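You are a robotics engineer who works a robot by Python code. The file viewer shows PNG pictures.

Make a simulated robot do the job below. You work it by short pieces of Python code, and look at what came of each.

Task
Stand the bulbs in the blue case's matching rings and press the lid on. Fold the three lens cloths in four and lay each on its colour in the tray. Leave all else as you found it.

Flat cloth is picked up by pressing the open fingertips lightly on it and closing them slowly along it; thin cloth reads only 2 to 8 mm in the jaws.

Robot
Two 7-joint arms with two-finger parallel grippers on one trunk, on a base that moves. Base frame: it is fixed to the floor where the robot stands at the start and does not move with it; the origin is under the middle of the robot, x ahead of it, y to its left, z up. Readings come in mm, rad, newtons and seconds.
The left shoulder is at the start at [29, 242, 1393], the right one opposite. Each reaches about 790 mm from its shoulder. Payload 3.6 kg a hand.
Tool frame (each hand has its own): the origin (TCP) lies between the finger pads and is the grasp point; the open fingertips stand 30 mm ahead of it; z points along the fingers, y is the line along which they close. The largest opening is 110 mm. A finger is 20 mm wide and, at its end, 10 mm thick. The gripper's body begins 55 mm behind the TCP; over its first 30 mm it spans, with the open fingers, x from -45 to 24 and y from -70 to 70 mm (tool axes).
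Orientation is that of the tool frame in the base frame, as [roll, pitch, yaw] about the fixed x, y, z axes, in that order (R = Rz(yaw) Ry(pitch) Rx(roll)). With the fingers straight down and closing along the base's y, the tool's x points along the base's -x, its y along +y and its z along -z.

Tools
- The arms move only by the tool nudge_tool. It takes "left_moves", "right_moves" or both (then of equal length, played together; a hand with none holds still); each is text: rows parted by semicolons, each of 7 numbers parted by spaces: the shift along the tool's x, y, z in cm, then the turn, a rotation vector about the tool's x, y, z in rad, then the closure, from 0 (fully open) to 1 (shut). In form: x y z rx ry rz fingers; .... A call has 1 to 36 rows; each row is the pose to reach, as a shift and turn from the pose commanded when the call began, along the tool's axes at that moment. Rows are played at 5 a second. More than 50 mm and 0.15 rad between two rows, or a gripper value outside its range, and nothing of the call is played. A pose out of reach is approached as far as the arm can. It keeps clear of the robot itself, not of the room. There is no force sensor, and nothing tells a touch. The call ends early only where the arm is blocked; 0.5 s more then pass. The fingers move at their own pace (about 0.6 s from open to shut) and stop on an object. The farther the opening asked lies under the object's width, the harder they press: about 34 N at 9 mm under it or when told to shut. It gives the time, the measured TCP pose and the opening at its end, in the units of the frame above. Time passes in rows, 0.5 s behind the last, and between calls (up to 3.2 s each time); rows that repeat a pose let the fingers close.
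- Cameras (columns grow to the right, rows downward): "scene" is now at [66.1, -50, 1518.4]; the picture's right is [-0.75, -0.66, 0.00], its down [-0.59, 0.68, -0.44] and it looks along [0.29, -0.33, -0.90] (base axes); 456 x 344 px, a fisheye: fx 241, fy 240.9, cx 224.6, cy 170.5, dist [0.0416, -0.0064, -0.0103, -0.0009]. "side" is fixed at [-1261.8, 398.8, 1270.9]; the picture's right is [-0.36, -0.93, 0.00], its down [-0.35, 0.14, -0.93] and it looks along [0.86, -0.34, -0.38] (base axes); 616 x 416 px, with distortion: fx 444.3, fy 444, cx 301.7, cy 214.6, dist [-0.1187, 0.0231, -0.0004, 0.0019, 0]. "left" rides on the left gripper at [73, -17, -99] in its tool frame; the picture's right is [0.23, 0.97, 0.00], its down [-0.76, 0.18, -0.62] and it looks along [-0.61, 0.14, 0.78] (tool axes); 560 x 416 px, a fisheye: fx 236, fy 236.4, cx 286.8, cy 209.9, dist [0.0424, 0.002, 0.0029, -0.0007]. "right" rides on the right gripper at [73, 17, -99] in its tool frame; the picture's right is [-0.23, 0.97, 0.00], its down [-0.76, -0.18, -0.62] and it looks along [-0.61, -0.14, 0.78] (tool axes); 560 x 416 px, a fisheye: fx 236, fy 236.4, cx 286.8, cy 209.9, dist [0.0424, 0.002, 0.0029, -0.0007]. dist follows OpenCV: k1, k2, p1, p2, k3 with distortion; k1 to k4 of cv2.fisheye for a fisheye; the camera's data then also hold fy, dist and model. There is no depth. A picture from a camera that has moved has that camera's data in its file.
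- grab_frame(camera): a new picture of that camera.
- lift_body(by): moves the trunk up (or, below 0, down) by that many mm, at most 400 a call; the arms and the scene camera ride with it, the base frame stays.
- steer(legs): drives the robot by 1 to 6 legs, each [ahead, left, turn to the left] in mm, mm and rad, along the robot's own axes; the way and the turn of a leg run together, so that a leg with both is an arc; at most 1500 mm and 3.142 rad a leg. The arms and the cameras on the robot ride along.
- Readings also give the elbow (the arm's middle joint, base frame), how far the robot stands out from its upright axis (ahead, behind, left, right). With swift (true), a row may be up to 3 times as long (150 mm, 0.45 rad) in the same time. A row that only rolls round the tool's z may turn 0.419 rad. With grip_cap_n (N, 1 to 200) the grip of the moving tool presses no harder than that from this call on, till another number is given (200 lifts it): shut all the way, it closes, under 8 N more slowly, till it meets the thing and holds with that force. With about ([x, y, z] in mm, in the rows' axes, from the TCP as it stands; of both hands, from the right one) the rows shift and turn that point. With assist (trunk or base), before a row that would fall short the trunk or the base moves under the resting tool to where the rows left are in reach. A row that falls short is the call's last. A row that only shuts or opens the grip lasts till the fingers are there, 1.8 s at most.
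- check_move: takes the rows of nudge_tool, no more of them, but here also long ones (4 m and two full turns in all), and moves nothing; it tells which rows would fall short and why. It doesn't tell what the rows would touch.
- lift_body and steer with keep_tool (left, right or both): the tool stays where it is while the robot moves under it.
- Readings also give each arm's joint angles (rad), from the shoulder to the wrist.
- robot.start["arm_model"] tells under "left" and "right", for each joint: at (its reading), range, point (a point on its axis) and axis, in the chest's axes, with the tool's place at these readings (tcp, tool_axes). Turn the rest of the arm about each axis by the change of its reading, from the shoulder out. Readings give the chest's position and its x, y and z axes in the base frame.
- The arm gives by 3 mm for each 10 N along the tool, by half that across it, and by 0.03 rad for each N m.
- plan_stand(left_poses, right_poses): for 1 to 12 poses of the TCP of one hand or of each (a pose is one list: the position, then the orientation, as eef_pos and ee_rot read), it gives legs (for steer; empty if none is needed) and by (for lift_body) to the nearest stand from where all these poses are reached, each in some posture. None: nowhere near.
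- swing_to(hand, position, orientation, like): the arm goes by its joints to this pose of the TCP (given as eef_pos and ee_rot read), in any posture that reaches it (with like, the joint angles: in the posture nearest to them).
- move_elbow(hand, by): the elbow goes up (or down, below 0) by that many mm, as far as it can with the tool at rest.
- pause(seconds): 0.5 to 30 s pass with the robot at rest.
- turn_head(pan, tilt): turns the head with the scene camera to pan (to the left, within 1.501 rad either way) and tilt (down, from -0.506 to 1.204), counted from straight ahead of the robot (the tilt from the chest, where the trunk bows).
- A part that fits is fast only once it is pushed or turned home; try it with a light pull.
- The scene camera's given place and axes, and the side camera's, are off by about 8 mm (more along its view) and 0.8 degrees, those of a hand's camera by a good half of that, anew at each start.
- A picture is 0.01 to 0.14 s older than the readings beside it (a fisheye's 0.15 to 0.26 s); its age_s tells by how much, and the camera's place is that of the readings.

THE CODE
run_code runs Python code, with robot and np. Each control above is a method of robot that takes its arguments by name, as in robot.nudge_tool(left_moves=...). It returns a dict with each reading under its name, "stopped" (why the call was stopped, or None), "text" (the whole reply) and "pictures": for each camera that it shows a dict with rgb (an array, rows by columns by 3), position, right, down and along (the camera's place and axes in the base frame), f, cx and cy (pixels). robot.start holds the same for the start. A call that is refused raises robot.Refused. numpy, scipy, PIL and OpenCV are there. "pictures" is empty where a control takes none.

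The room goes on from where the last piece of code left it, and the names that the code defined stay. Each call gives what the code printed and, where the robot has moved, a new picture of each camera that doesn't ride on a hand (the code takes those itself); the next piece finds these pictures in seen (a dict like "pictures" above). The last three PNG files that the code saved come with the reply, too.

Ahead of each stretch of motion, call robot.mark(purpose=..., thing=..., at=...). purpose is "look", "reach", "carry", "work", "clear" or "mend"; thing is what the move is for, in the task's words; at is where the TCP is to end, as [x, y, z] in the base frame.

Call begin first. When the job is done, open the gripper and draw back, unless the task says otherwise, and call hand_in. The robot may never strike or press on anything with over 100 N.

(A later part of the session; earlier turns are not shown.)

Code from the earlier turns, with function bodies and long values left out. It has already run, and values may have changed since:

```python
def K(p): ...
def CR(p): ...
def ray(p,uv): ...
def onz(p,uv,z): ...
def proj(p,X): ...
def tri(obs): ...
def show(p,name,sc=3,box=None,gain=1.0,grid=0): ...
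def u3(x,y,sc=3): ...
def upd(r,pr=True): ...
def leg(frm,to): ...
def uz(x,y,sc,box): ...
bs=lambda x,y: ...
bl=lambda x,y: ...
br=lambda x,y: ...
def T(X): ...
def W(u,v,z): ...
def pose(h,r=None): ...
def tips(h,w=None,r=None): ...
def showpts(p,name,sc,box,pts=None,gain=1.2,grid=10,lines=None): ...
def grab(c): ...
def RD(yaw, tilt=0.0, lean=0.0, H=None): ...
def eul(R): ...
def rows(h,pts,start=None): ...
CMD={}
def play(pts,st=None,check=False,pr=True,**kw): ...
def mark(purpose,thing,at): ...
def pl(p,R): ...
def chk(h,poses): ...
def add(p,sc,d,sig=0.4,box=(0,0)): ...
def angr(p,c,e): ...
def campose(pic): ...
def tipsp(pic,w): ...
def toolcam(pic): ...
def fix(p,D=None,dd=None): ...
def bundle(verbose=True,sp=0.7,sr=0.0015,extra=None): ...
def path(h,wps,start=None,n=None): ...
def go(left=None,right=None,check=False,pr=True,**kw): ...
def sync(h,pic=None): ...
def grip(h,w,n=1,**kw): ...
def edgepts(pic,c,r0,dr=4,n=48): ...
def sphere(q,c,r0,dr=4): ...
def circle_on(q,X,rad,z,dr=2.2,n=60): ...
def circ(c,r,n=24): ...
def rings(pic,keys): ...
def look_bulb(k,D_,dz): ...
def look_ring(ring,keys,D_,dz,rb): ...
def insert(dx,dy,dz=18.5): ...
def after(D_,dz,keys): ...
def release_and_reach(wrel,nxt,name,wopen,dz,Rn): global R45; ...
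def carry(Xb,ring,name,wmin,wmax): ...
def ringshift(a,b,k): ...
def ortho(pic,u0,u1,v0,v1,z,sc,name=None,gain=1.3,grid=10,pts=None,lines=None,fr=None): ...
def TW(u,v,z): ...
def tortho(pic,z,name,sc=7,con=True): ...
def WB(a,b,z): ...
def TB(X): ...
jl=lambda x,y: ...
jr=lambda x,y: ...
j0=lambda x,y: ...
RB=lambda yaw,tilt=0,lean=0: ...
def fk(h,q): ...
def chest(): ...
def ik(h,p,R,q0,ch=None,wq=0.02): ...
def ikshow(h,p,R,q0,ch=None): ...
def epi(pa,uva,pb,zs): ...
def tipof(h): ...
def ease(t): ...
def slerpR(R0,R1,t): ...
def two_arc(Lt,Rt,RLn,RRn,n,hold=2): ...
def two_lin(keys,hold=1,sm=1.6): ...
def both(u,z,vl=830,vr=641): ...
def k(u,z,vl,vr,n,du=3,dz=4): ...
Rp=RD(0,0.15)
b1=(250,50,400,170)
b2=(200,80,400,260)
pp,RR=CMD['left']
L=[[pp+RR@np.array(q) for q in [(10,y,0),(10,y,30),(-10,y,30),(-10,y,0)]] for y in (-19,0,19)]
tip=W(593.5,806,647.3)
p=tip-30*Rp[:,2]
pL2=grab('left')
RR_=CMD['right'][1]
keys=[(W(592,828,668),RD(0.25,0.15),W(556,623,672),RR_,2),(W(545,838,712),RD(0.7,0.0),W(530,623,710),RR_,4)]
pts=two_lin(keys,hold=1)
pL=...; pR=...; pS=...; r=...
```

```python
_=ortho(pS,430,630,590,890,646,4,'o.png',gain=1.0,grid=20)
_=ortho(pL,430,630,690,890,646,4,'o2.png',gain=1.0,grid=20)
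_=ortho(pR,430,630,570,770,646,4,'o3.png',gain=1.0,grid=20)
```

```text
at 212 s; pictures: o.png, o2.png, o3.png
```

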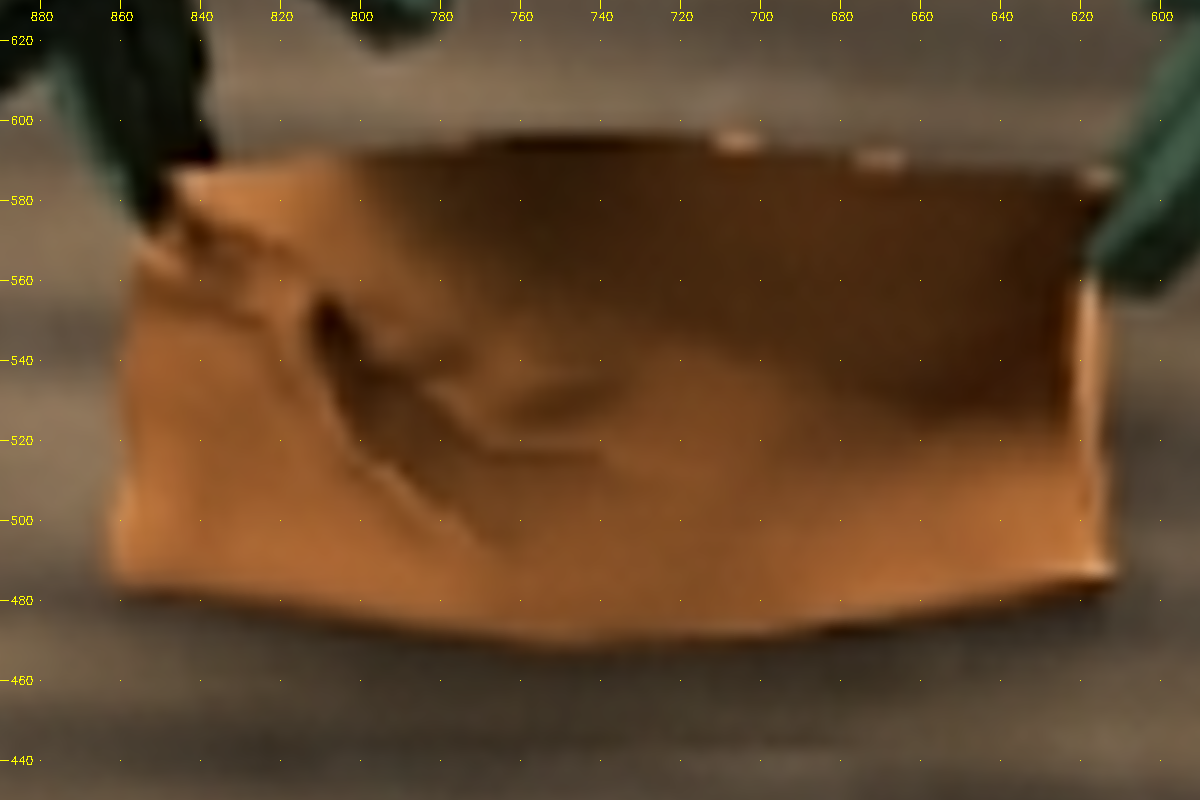

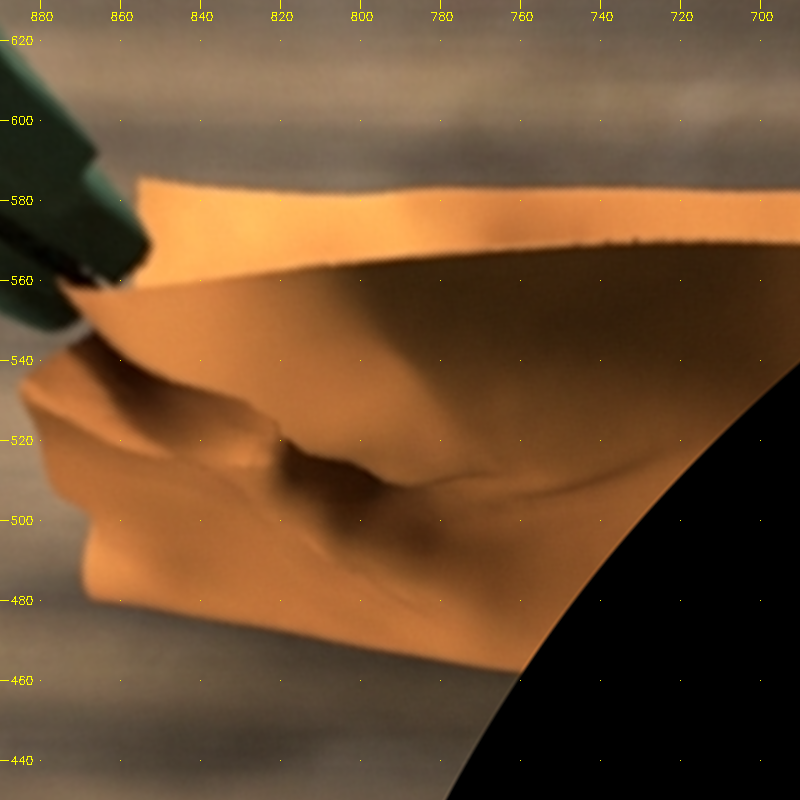

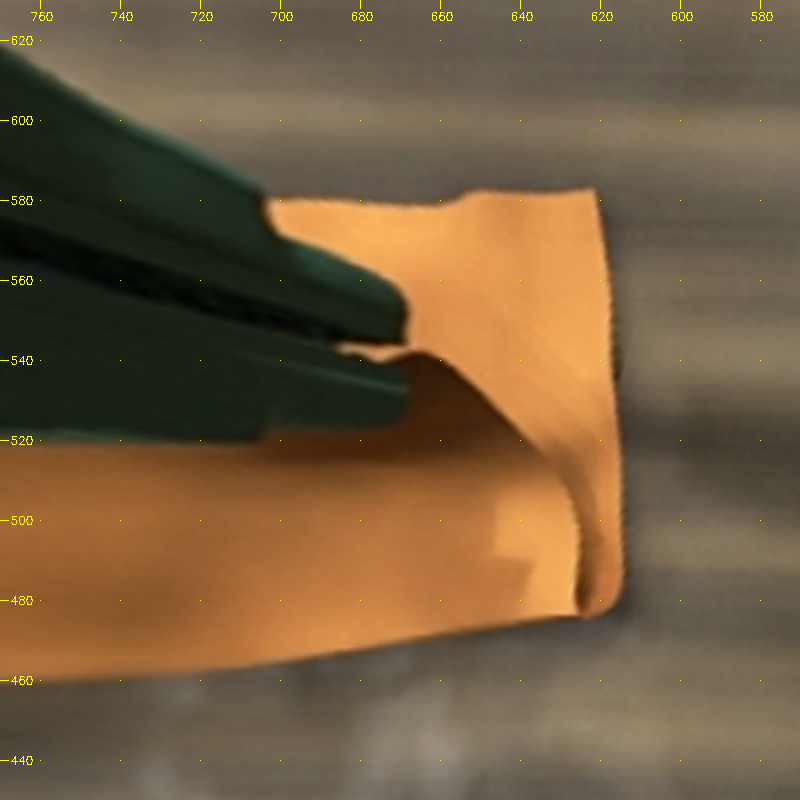

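```python
keys=[(W(576,847,684),RD(0.7,0.1),W(552,623,682),RR_,2),(W(590,853,655),RD(0.7,0.15),W(564,623,656),RR_,2.5)]
pts=two_lin(keys,hold=1)
mark('work','orange lens cloth, first fold',pts['left'][-1][0])
r=play(pts,dict(CMD),check=True)
if 'every row' in r['text']:
    r=play(pts,dict(CMD))
    pL=grab('left');pR=grab('right');pS=grab('scene')
    show(pL,'l.png',2,gain=1.1,grid=20);show(pR,'r.png',2,gain=1.1,grid=20);_=ortho(pS,430,630,590,890,646,4,'o.png',gain=1.0,grid=20)
```

```text
8 rows: every row is in reach
t 214.3 left at [584.525 848.37  686.2  ] err [-2.046 -1.742  1.537] roterr [ 0.209  0.572 -0.375] w 1.8 stop None
t 214.3 right at [567.149 616.33  684.7  ] err [3.156 2.196 0.04 ] roterr [-0.216 -0.458 -0.033] w 1.6 stop None
at 214 s; pictures: scene, side, l.png, r.png, o.png
```

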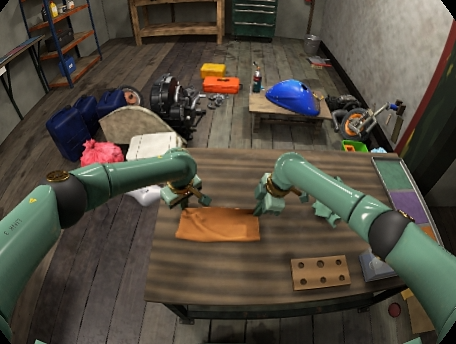

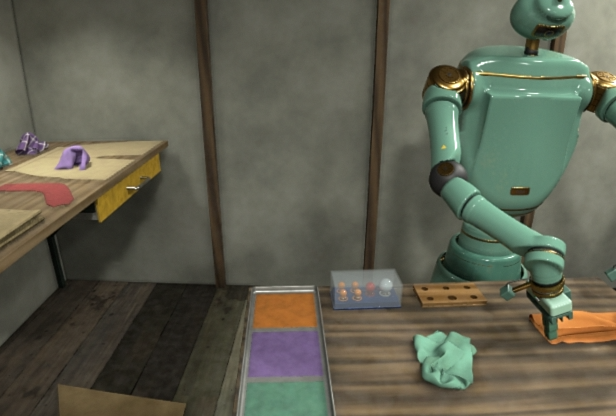

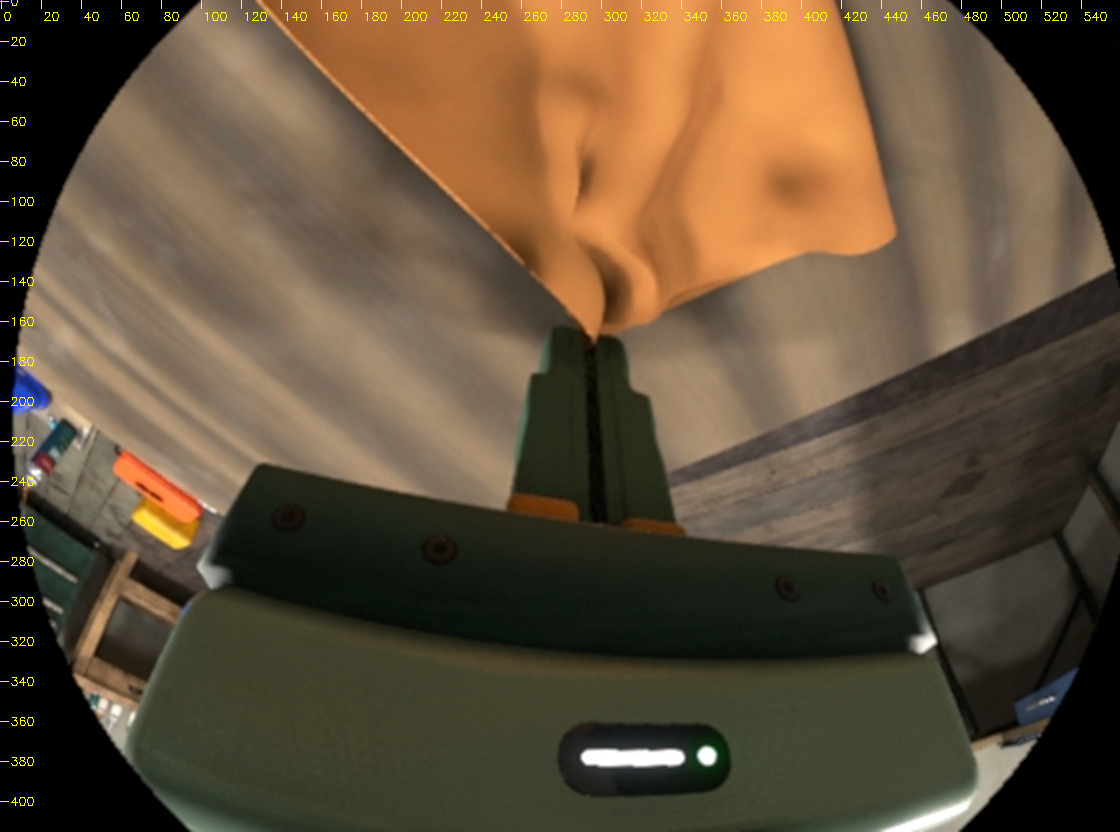

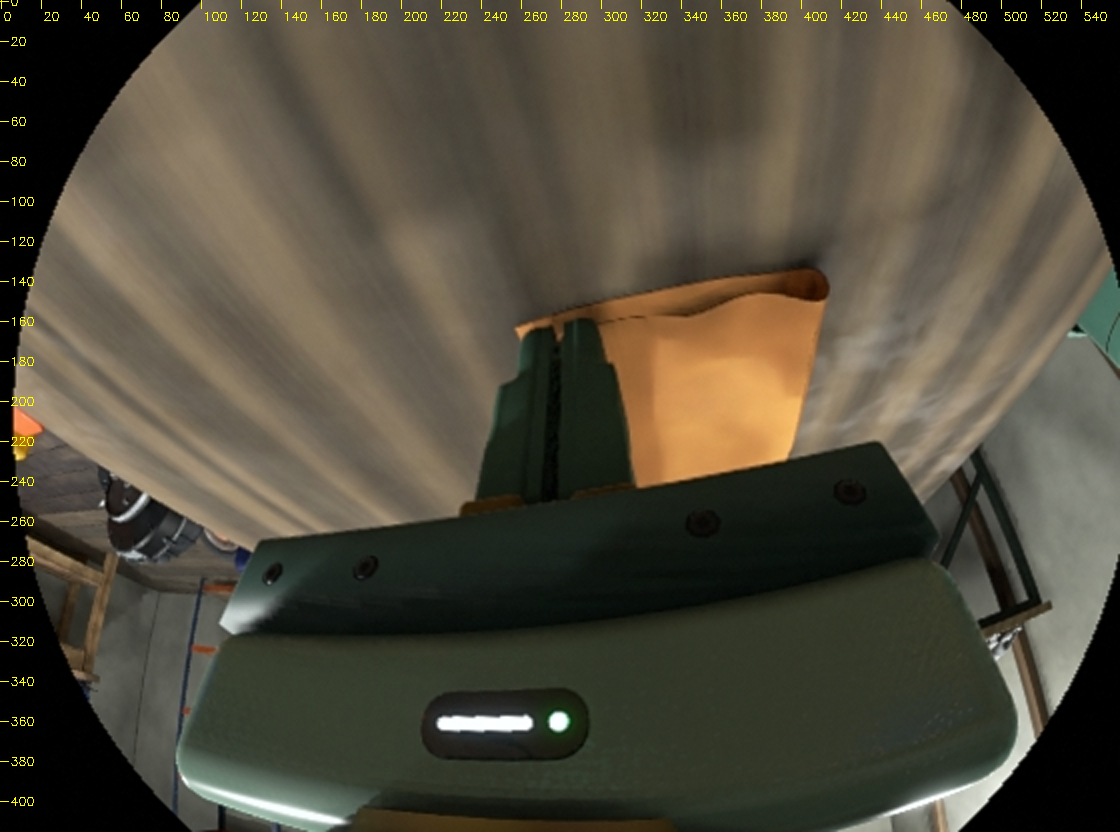

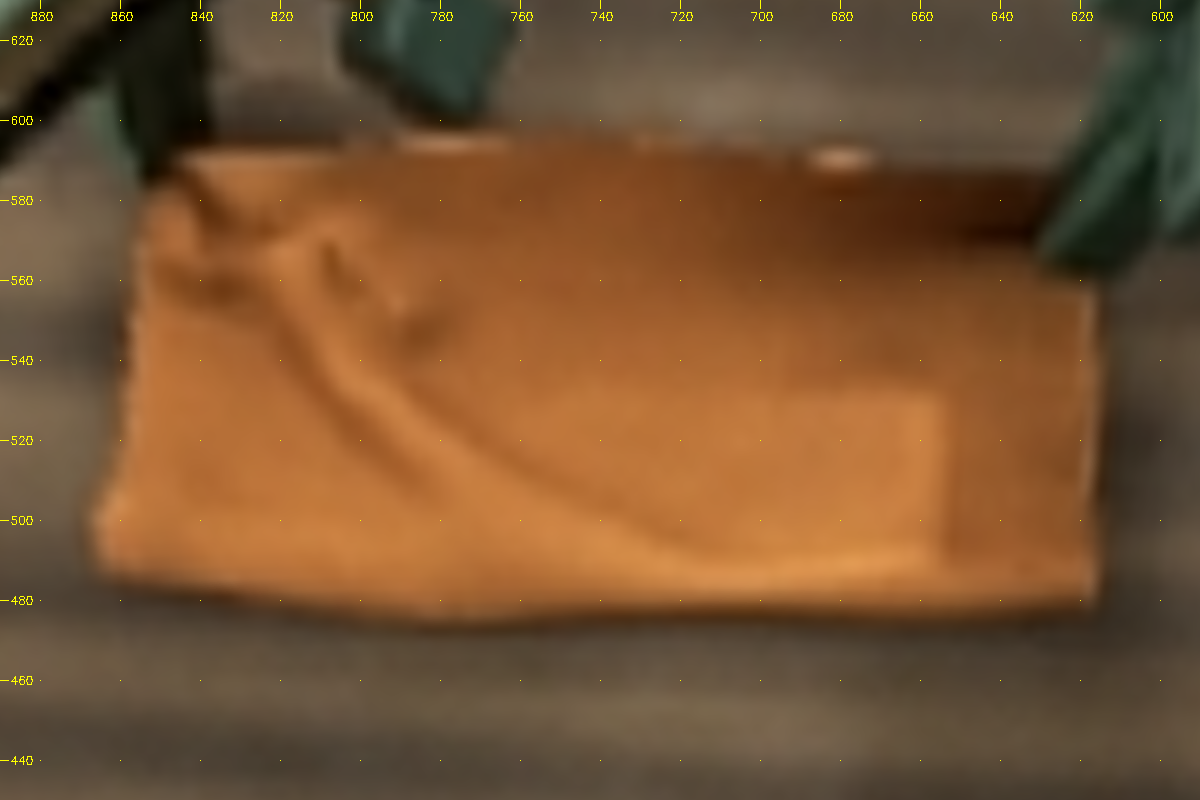

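```python
pl0,Rl0=CMD['left'];pr0,Rr0=CMD['right']
Rm=RD(0,0)
pm=W(532,736,735)
mark('clear','orange lens cloth',pm)
Lw=[dict(p=pl0,w=22,t=2.0,sm=1.2),dict(p=pl0+W(3,3,35)-W(0,0,0),w=30,t=1.6),dict(p=W(500,880,800),R=RD(0,0.1),w=40,t=8)]
Rw=[dict(p=pr0+W(5,0,0)-W(0,0,0),w=26,t=2.0,sm=1.2),dict(p=pr0+W(12,0,40)-W(0,0,0),w=36,t=1.6),dict(p=pm,R=Rm,w=46,t=8,om=0.2)]
N=max(len(path('left',Lw,CMD['left'])),len(path('right',Rw,CMD['right'])))
pts={'left':path('left',Lw,CMD['left'],N),'right':path('right',Rw,CMD['right'],N)}
r=play(pts,dict(CMD),check=True)
if 'every row' in r['text']:
    r=play(pts,dict(CMD),swift=True)
    pL=grab('left');pR=grab('right');pS=grab('scene')
    show(pR,'r.png',2,gain=1.1,grid=20);_=ortho(pS,430,630,590,890,646,4,'o.png',gain=1.0,grid=20);_=ortho(pR,430,630,590,890,646,4,'o2.png',gain=1.0,grid=20)
```

```text
13 rows: every row is in reach
t 217.3 left at [498.045 879.258 800.4  ] err [-1.955 -0.742  0.4  ] roterr [ 0.134  0.057 -0.148] w 39.9 stop None
t 217.3 right at [532.386 735.792 735.8  ] err [ 0.386 -0.208  0.8  ] roterr [-0.034  0.    -0.149] w 45.7 stop None
at 217 s; pictures: scene, side, r.png, o.png, o2.png
```

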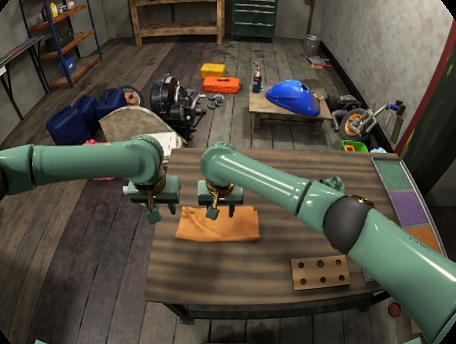

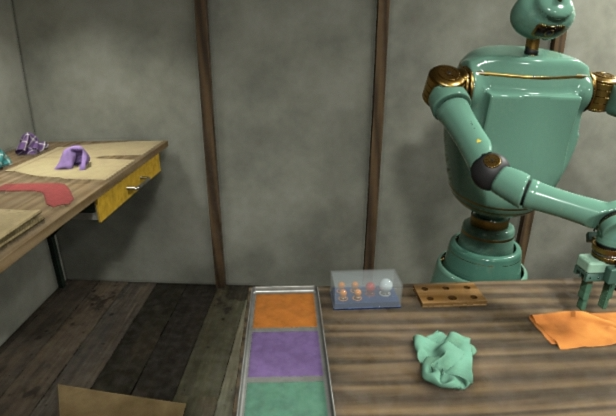

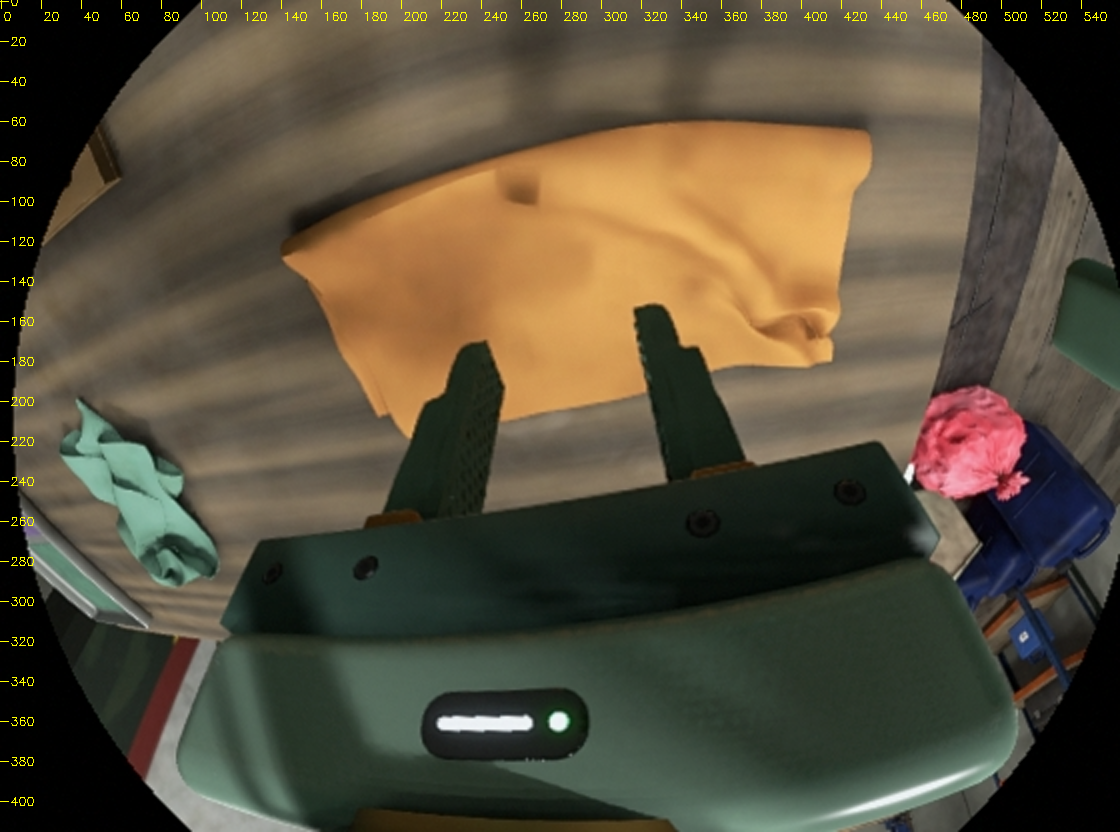

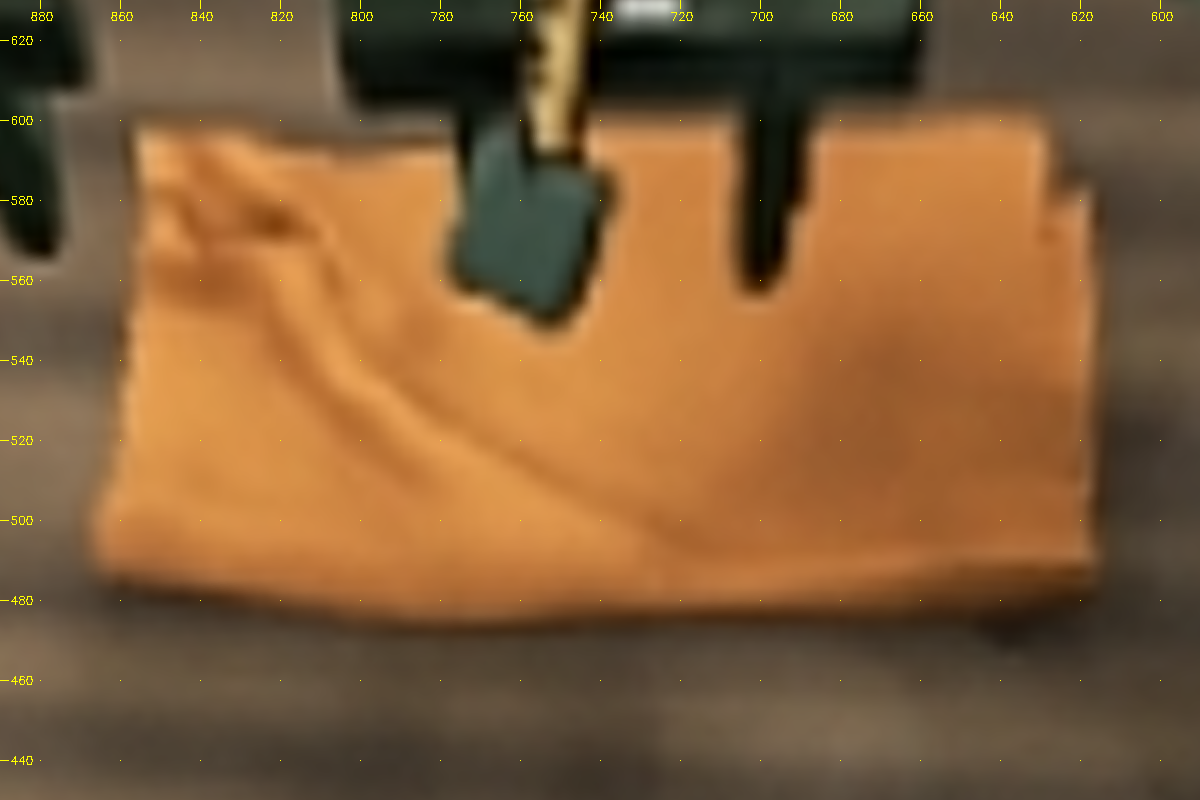

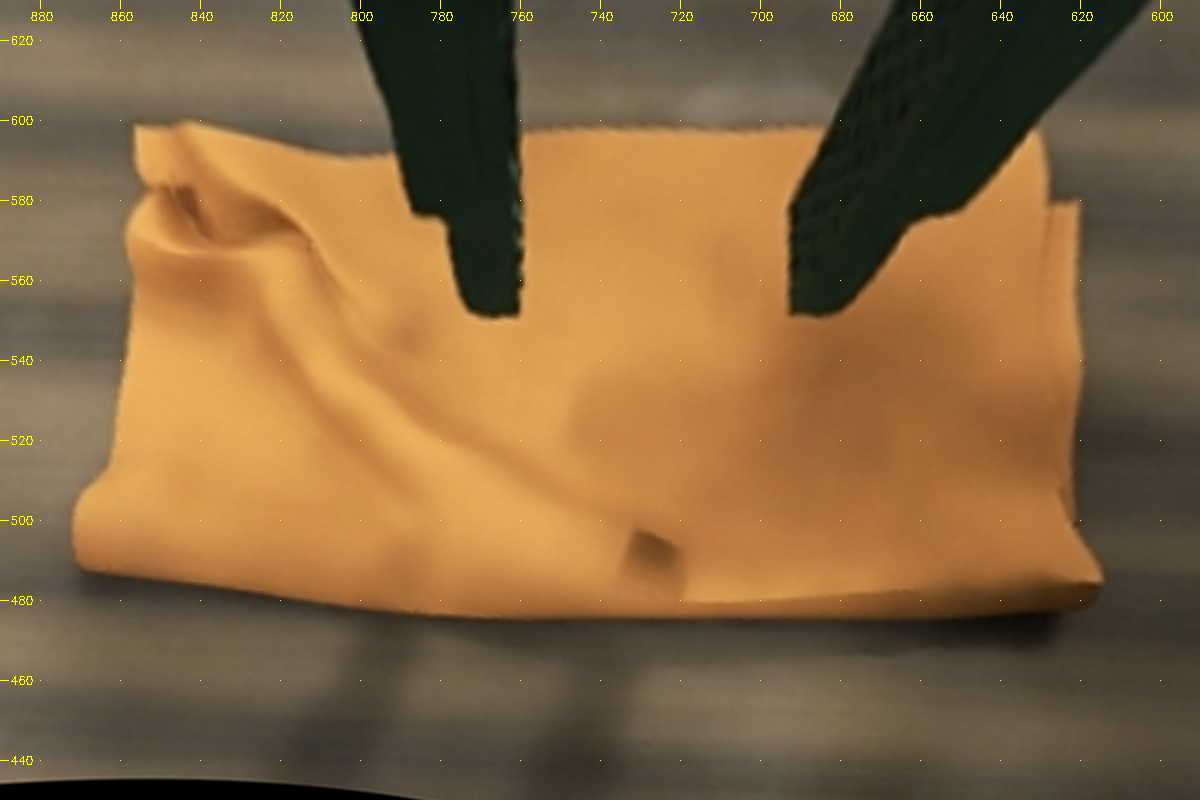

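```python
Rm=RD(0,0); p=W(535,739,643.5+30)
mark('reach','orange lens cloth, middle of the strip',p)
pa=path('right',[dict(p=W(535,739,688),R=Rm,w=46,v=30),dict(p=p,v=9)],CMD['right'])
pa+= [(p,Rm,46)]+[(p,Rm,w) for w in (39,32,25,18,11,5,0,0)]
r=play({'right':pa},{'right':CMD['right']},grip_cap_n=30)
pR=grab('right');pL=grab('left');pD=grab('side')
show(pR,'r.png',2,gain=1.1,grid=20);show(pL,'l.png',2,gain=1.1,grid=20)
```

```text
t 221.8 right at [536.477 739.923 676.4  ] err [1.477 0.923 2.9  ] roterr [-0.264 -0.171 -0.493] w 2.1 stop None
at 222 s; pictures: scene, side, r.png, l.png
```

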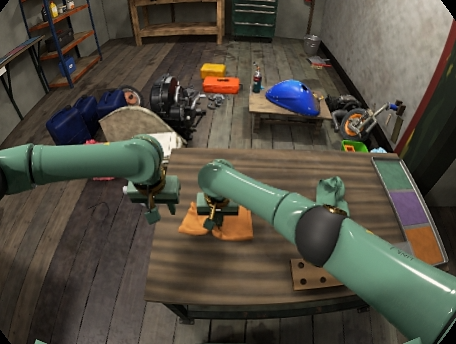

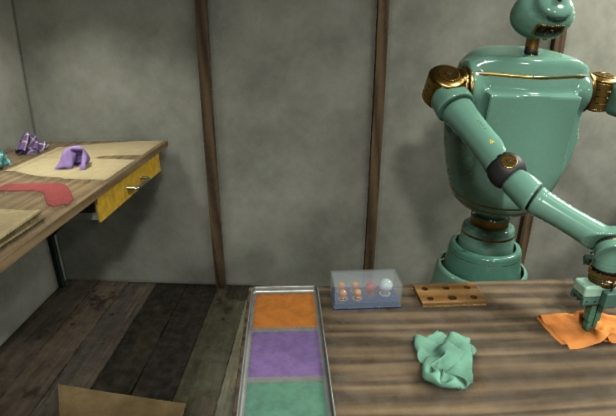

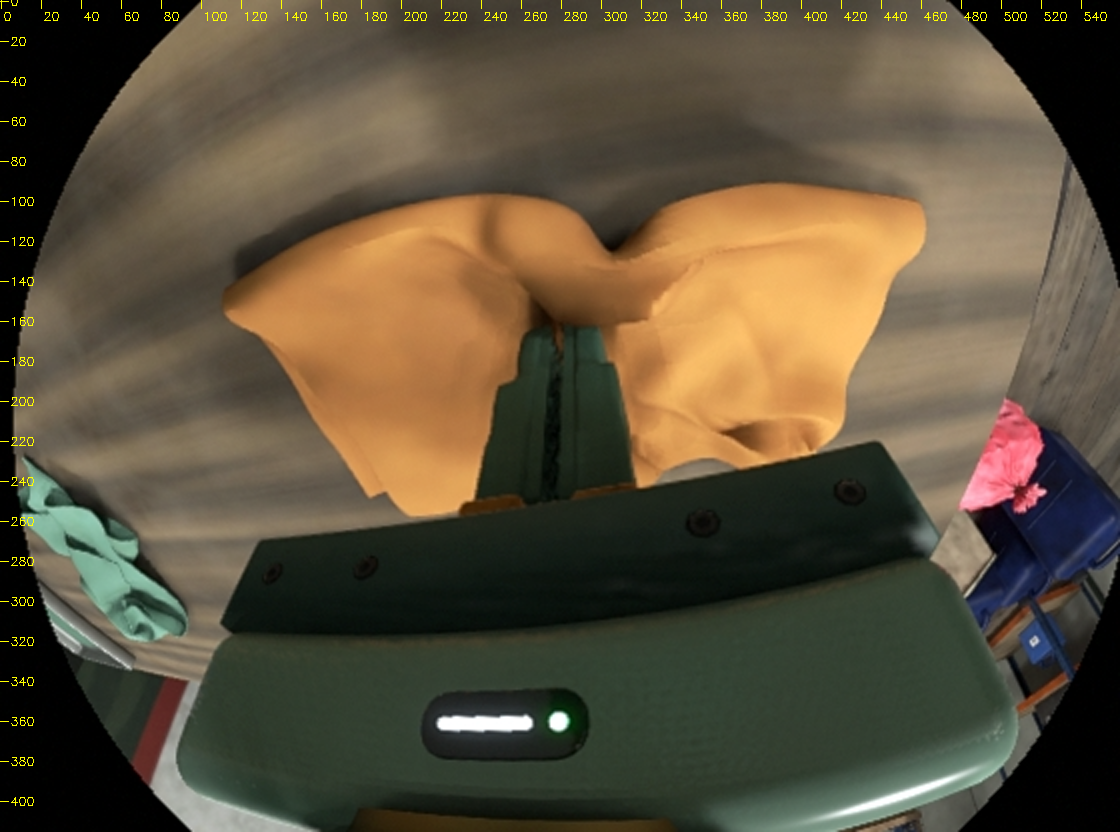

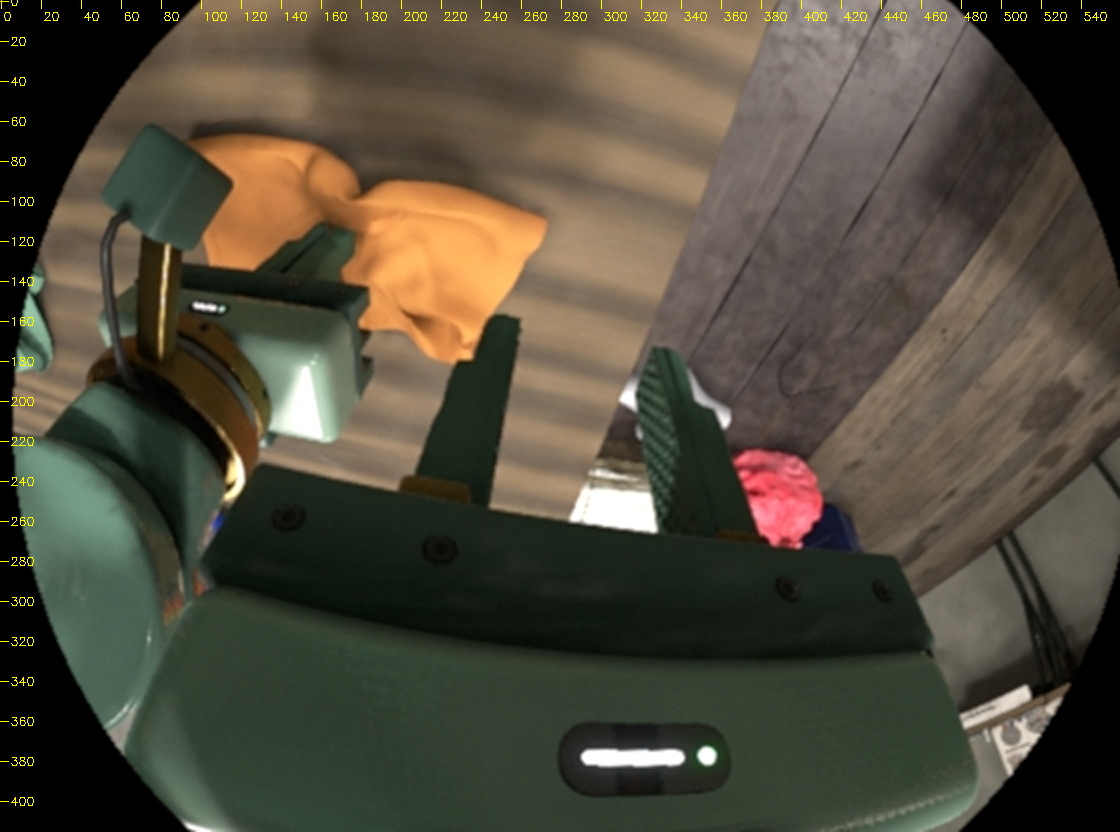

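```python
p=W(535,739,644+150+30)
mark('work','orange lens cloth, second fold',p)
r=go(right=[dict(p=W(535,739,720),R=Rm,v=16),dict(p=p,v=24)])
pR=grab('right');pL=grab('left');pD=grab('side');pS=grab('scene')
show(pR,'r.png',2,gain=1.1,grid=20);show(pL,'l.png',2,gain=1.1,grid=20);show(pS,'s.png',7,box=(150,150,300,270),gain=1.1,grid=10)
```

```text
t 224.0 right at [537.631 736.83  823.4  ] err [ 2.631 -2.17  -0.6  ] roterr [-0.205  0.173 -0.435] w 2.1 stop None
at 224 s; pictures: scene, side, r.png, l.png, s.png
```

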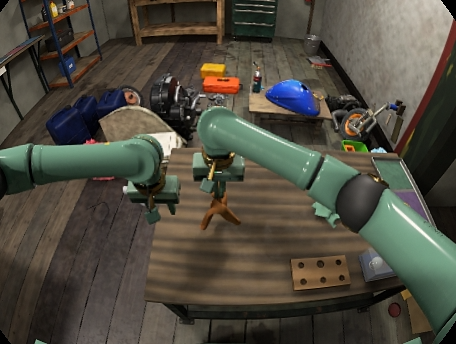

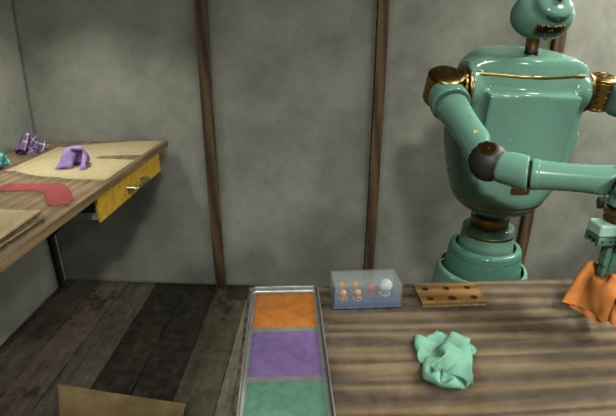

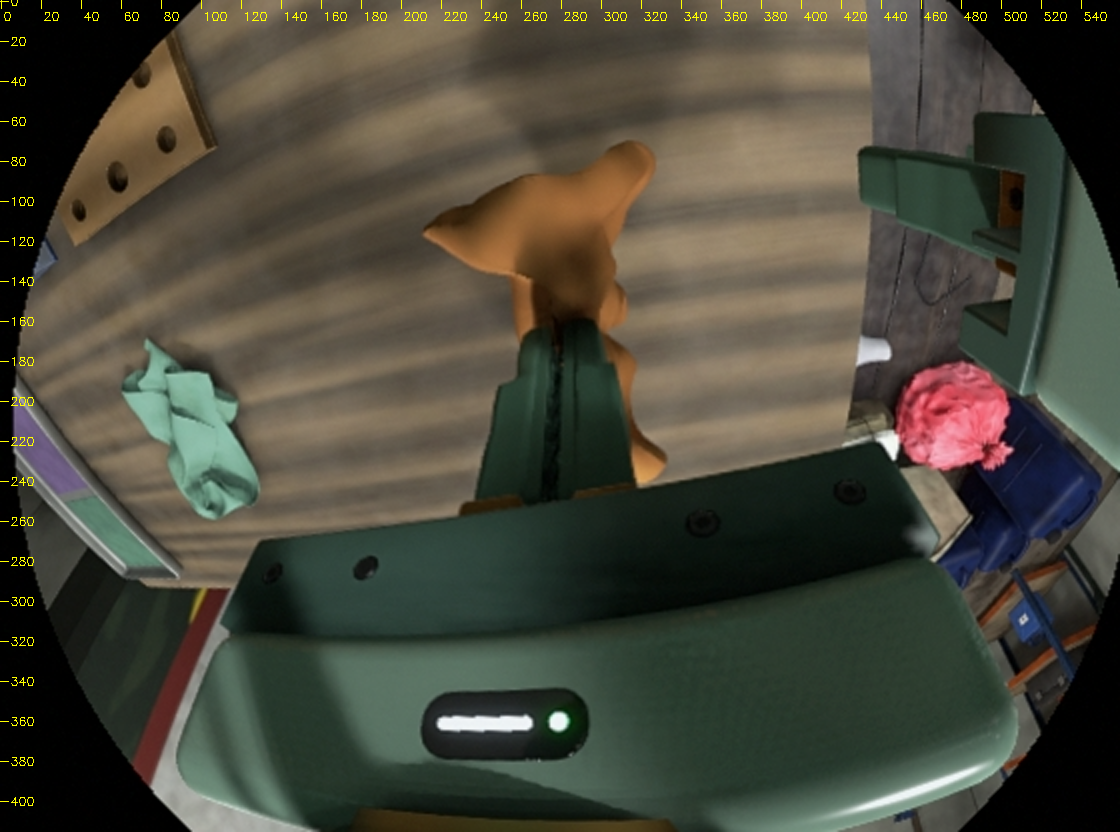

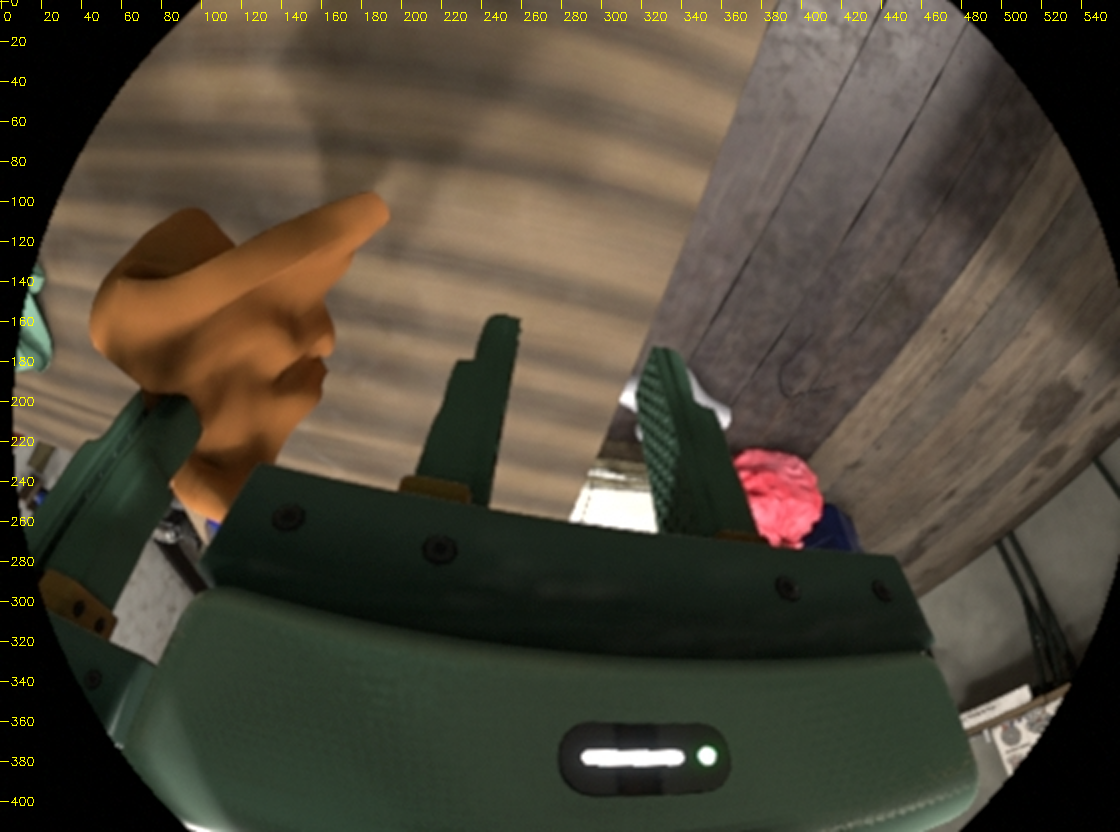

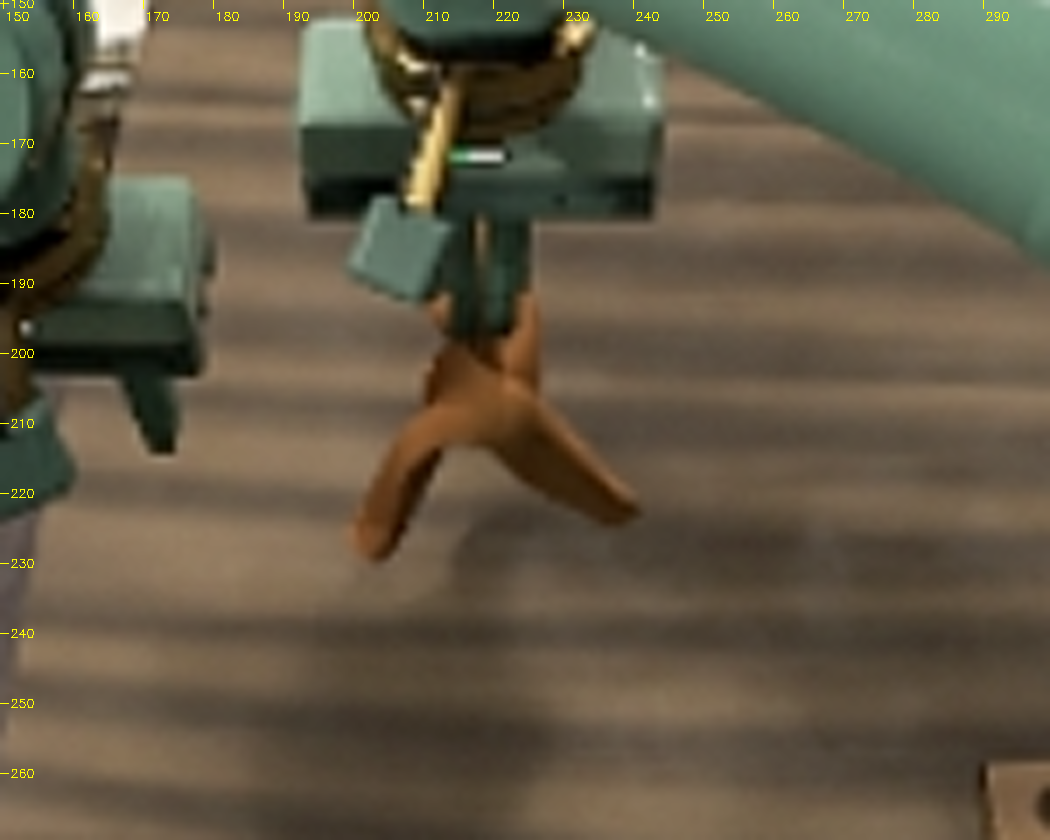

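```python
show(pD,'d.png',10,box=(540,230,616,340),gain=1.2,grid=10)
bs=(150,150,300,270)
for nm,obs in [('crease R',[(fix(pR),u3(425,233,2)),(fix(pS),uz(637,515,7,bs))]),('crease L',[(fix(pR),u3(643,143,2)),(fix(pS),uz(372,558,7,bs)),(fix(pL),u3(386,203,2))])]:
    X,e=tri(obs); print(nm,T(X),e)
show(pR,'r.png',5,box=(190,50,350,260),gain=1.3,grid=10)
show(pL,'l.png',5,box=(30,80,210,270),gain=1.3,grid=10)
```

```text
crease R [504.602 673.312 704.082] [1.3005423643935703, 1.3005423643935794]
crease L [494.726 782.515 682.487] [2.985855158444274, 2.326975767436597, 2.9239634938706325]
at 224 s; pictures: d.png, r.png, l.png
```

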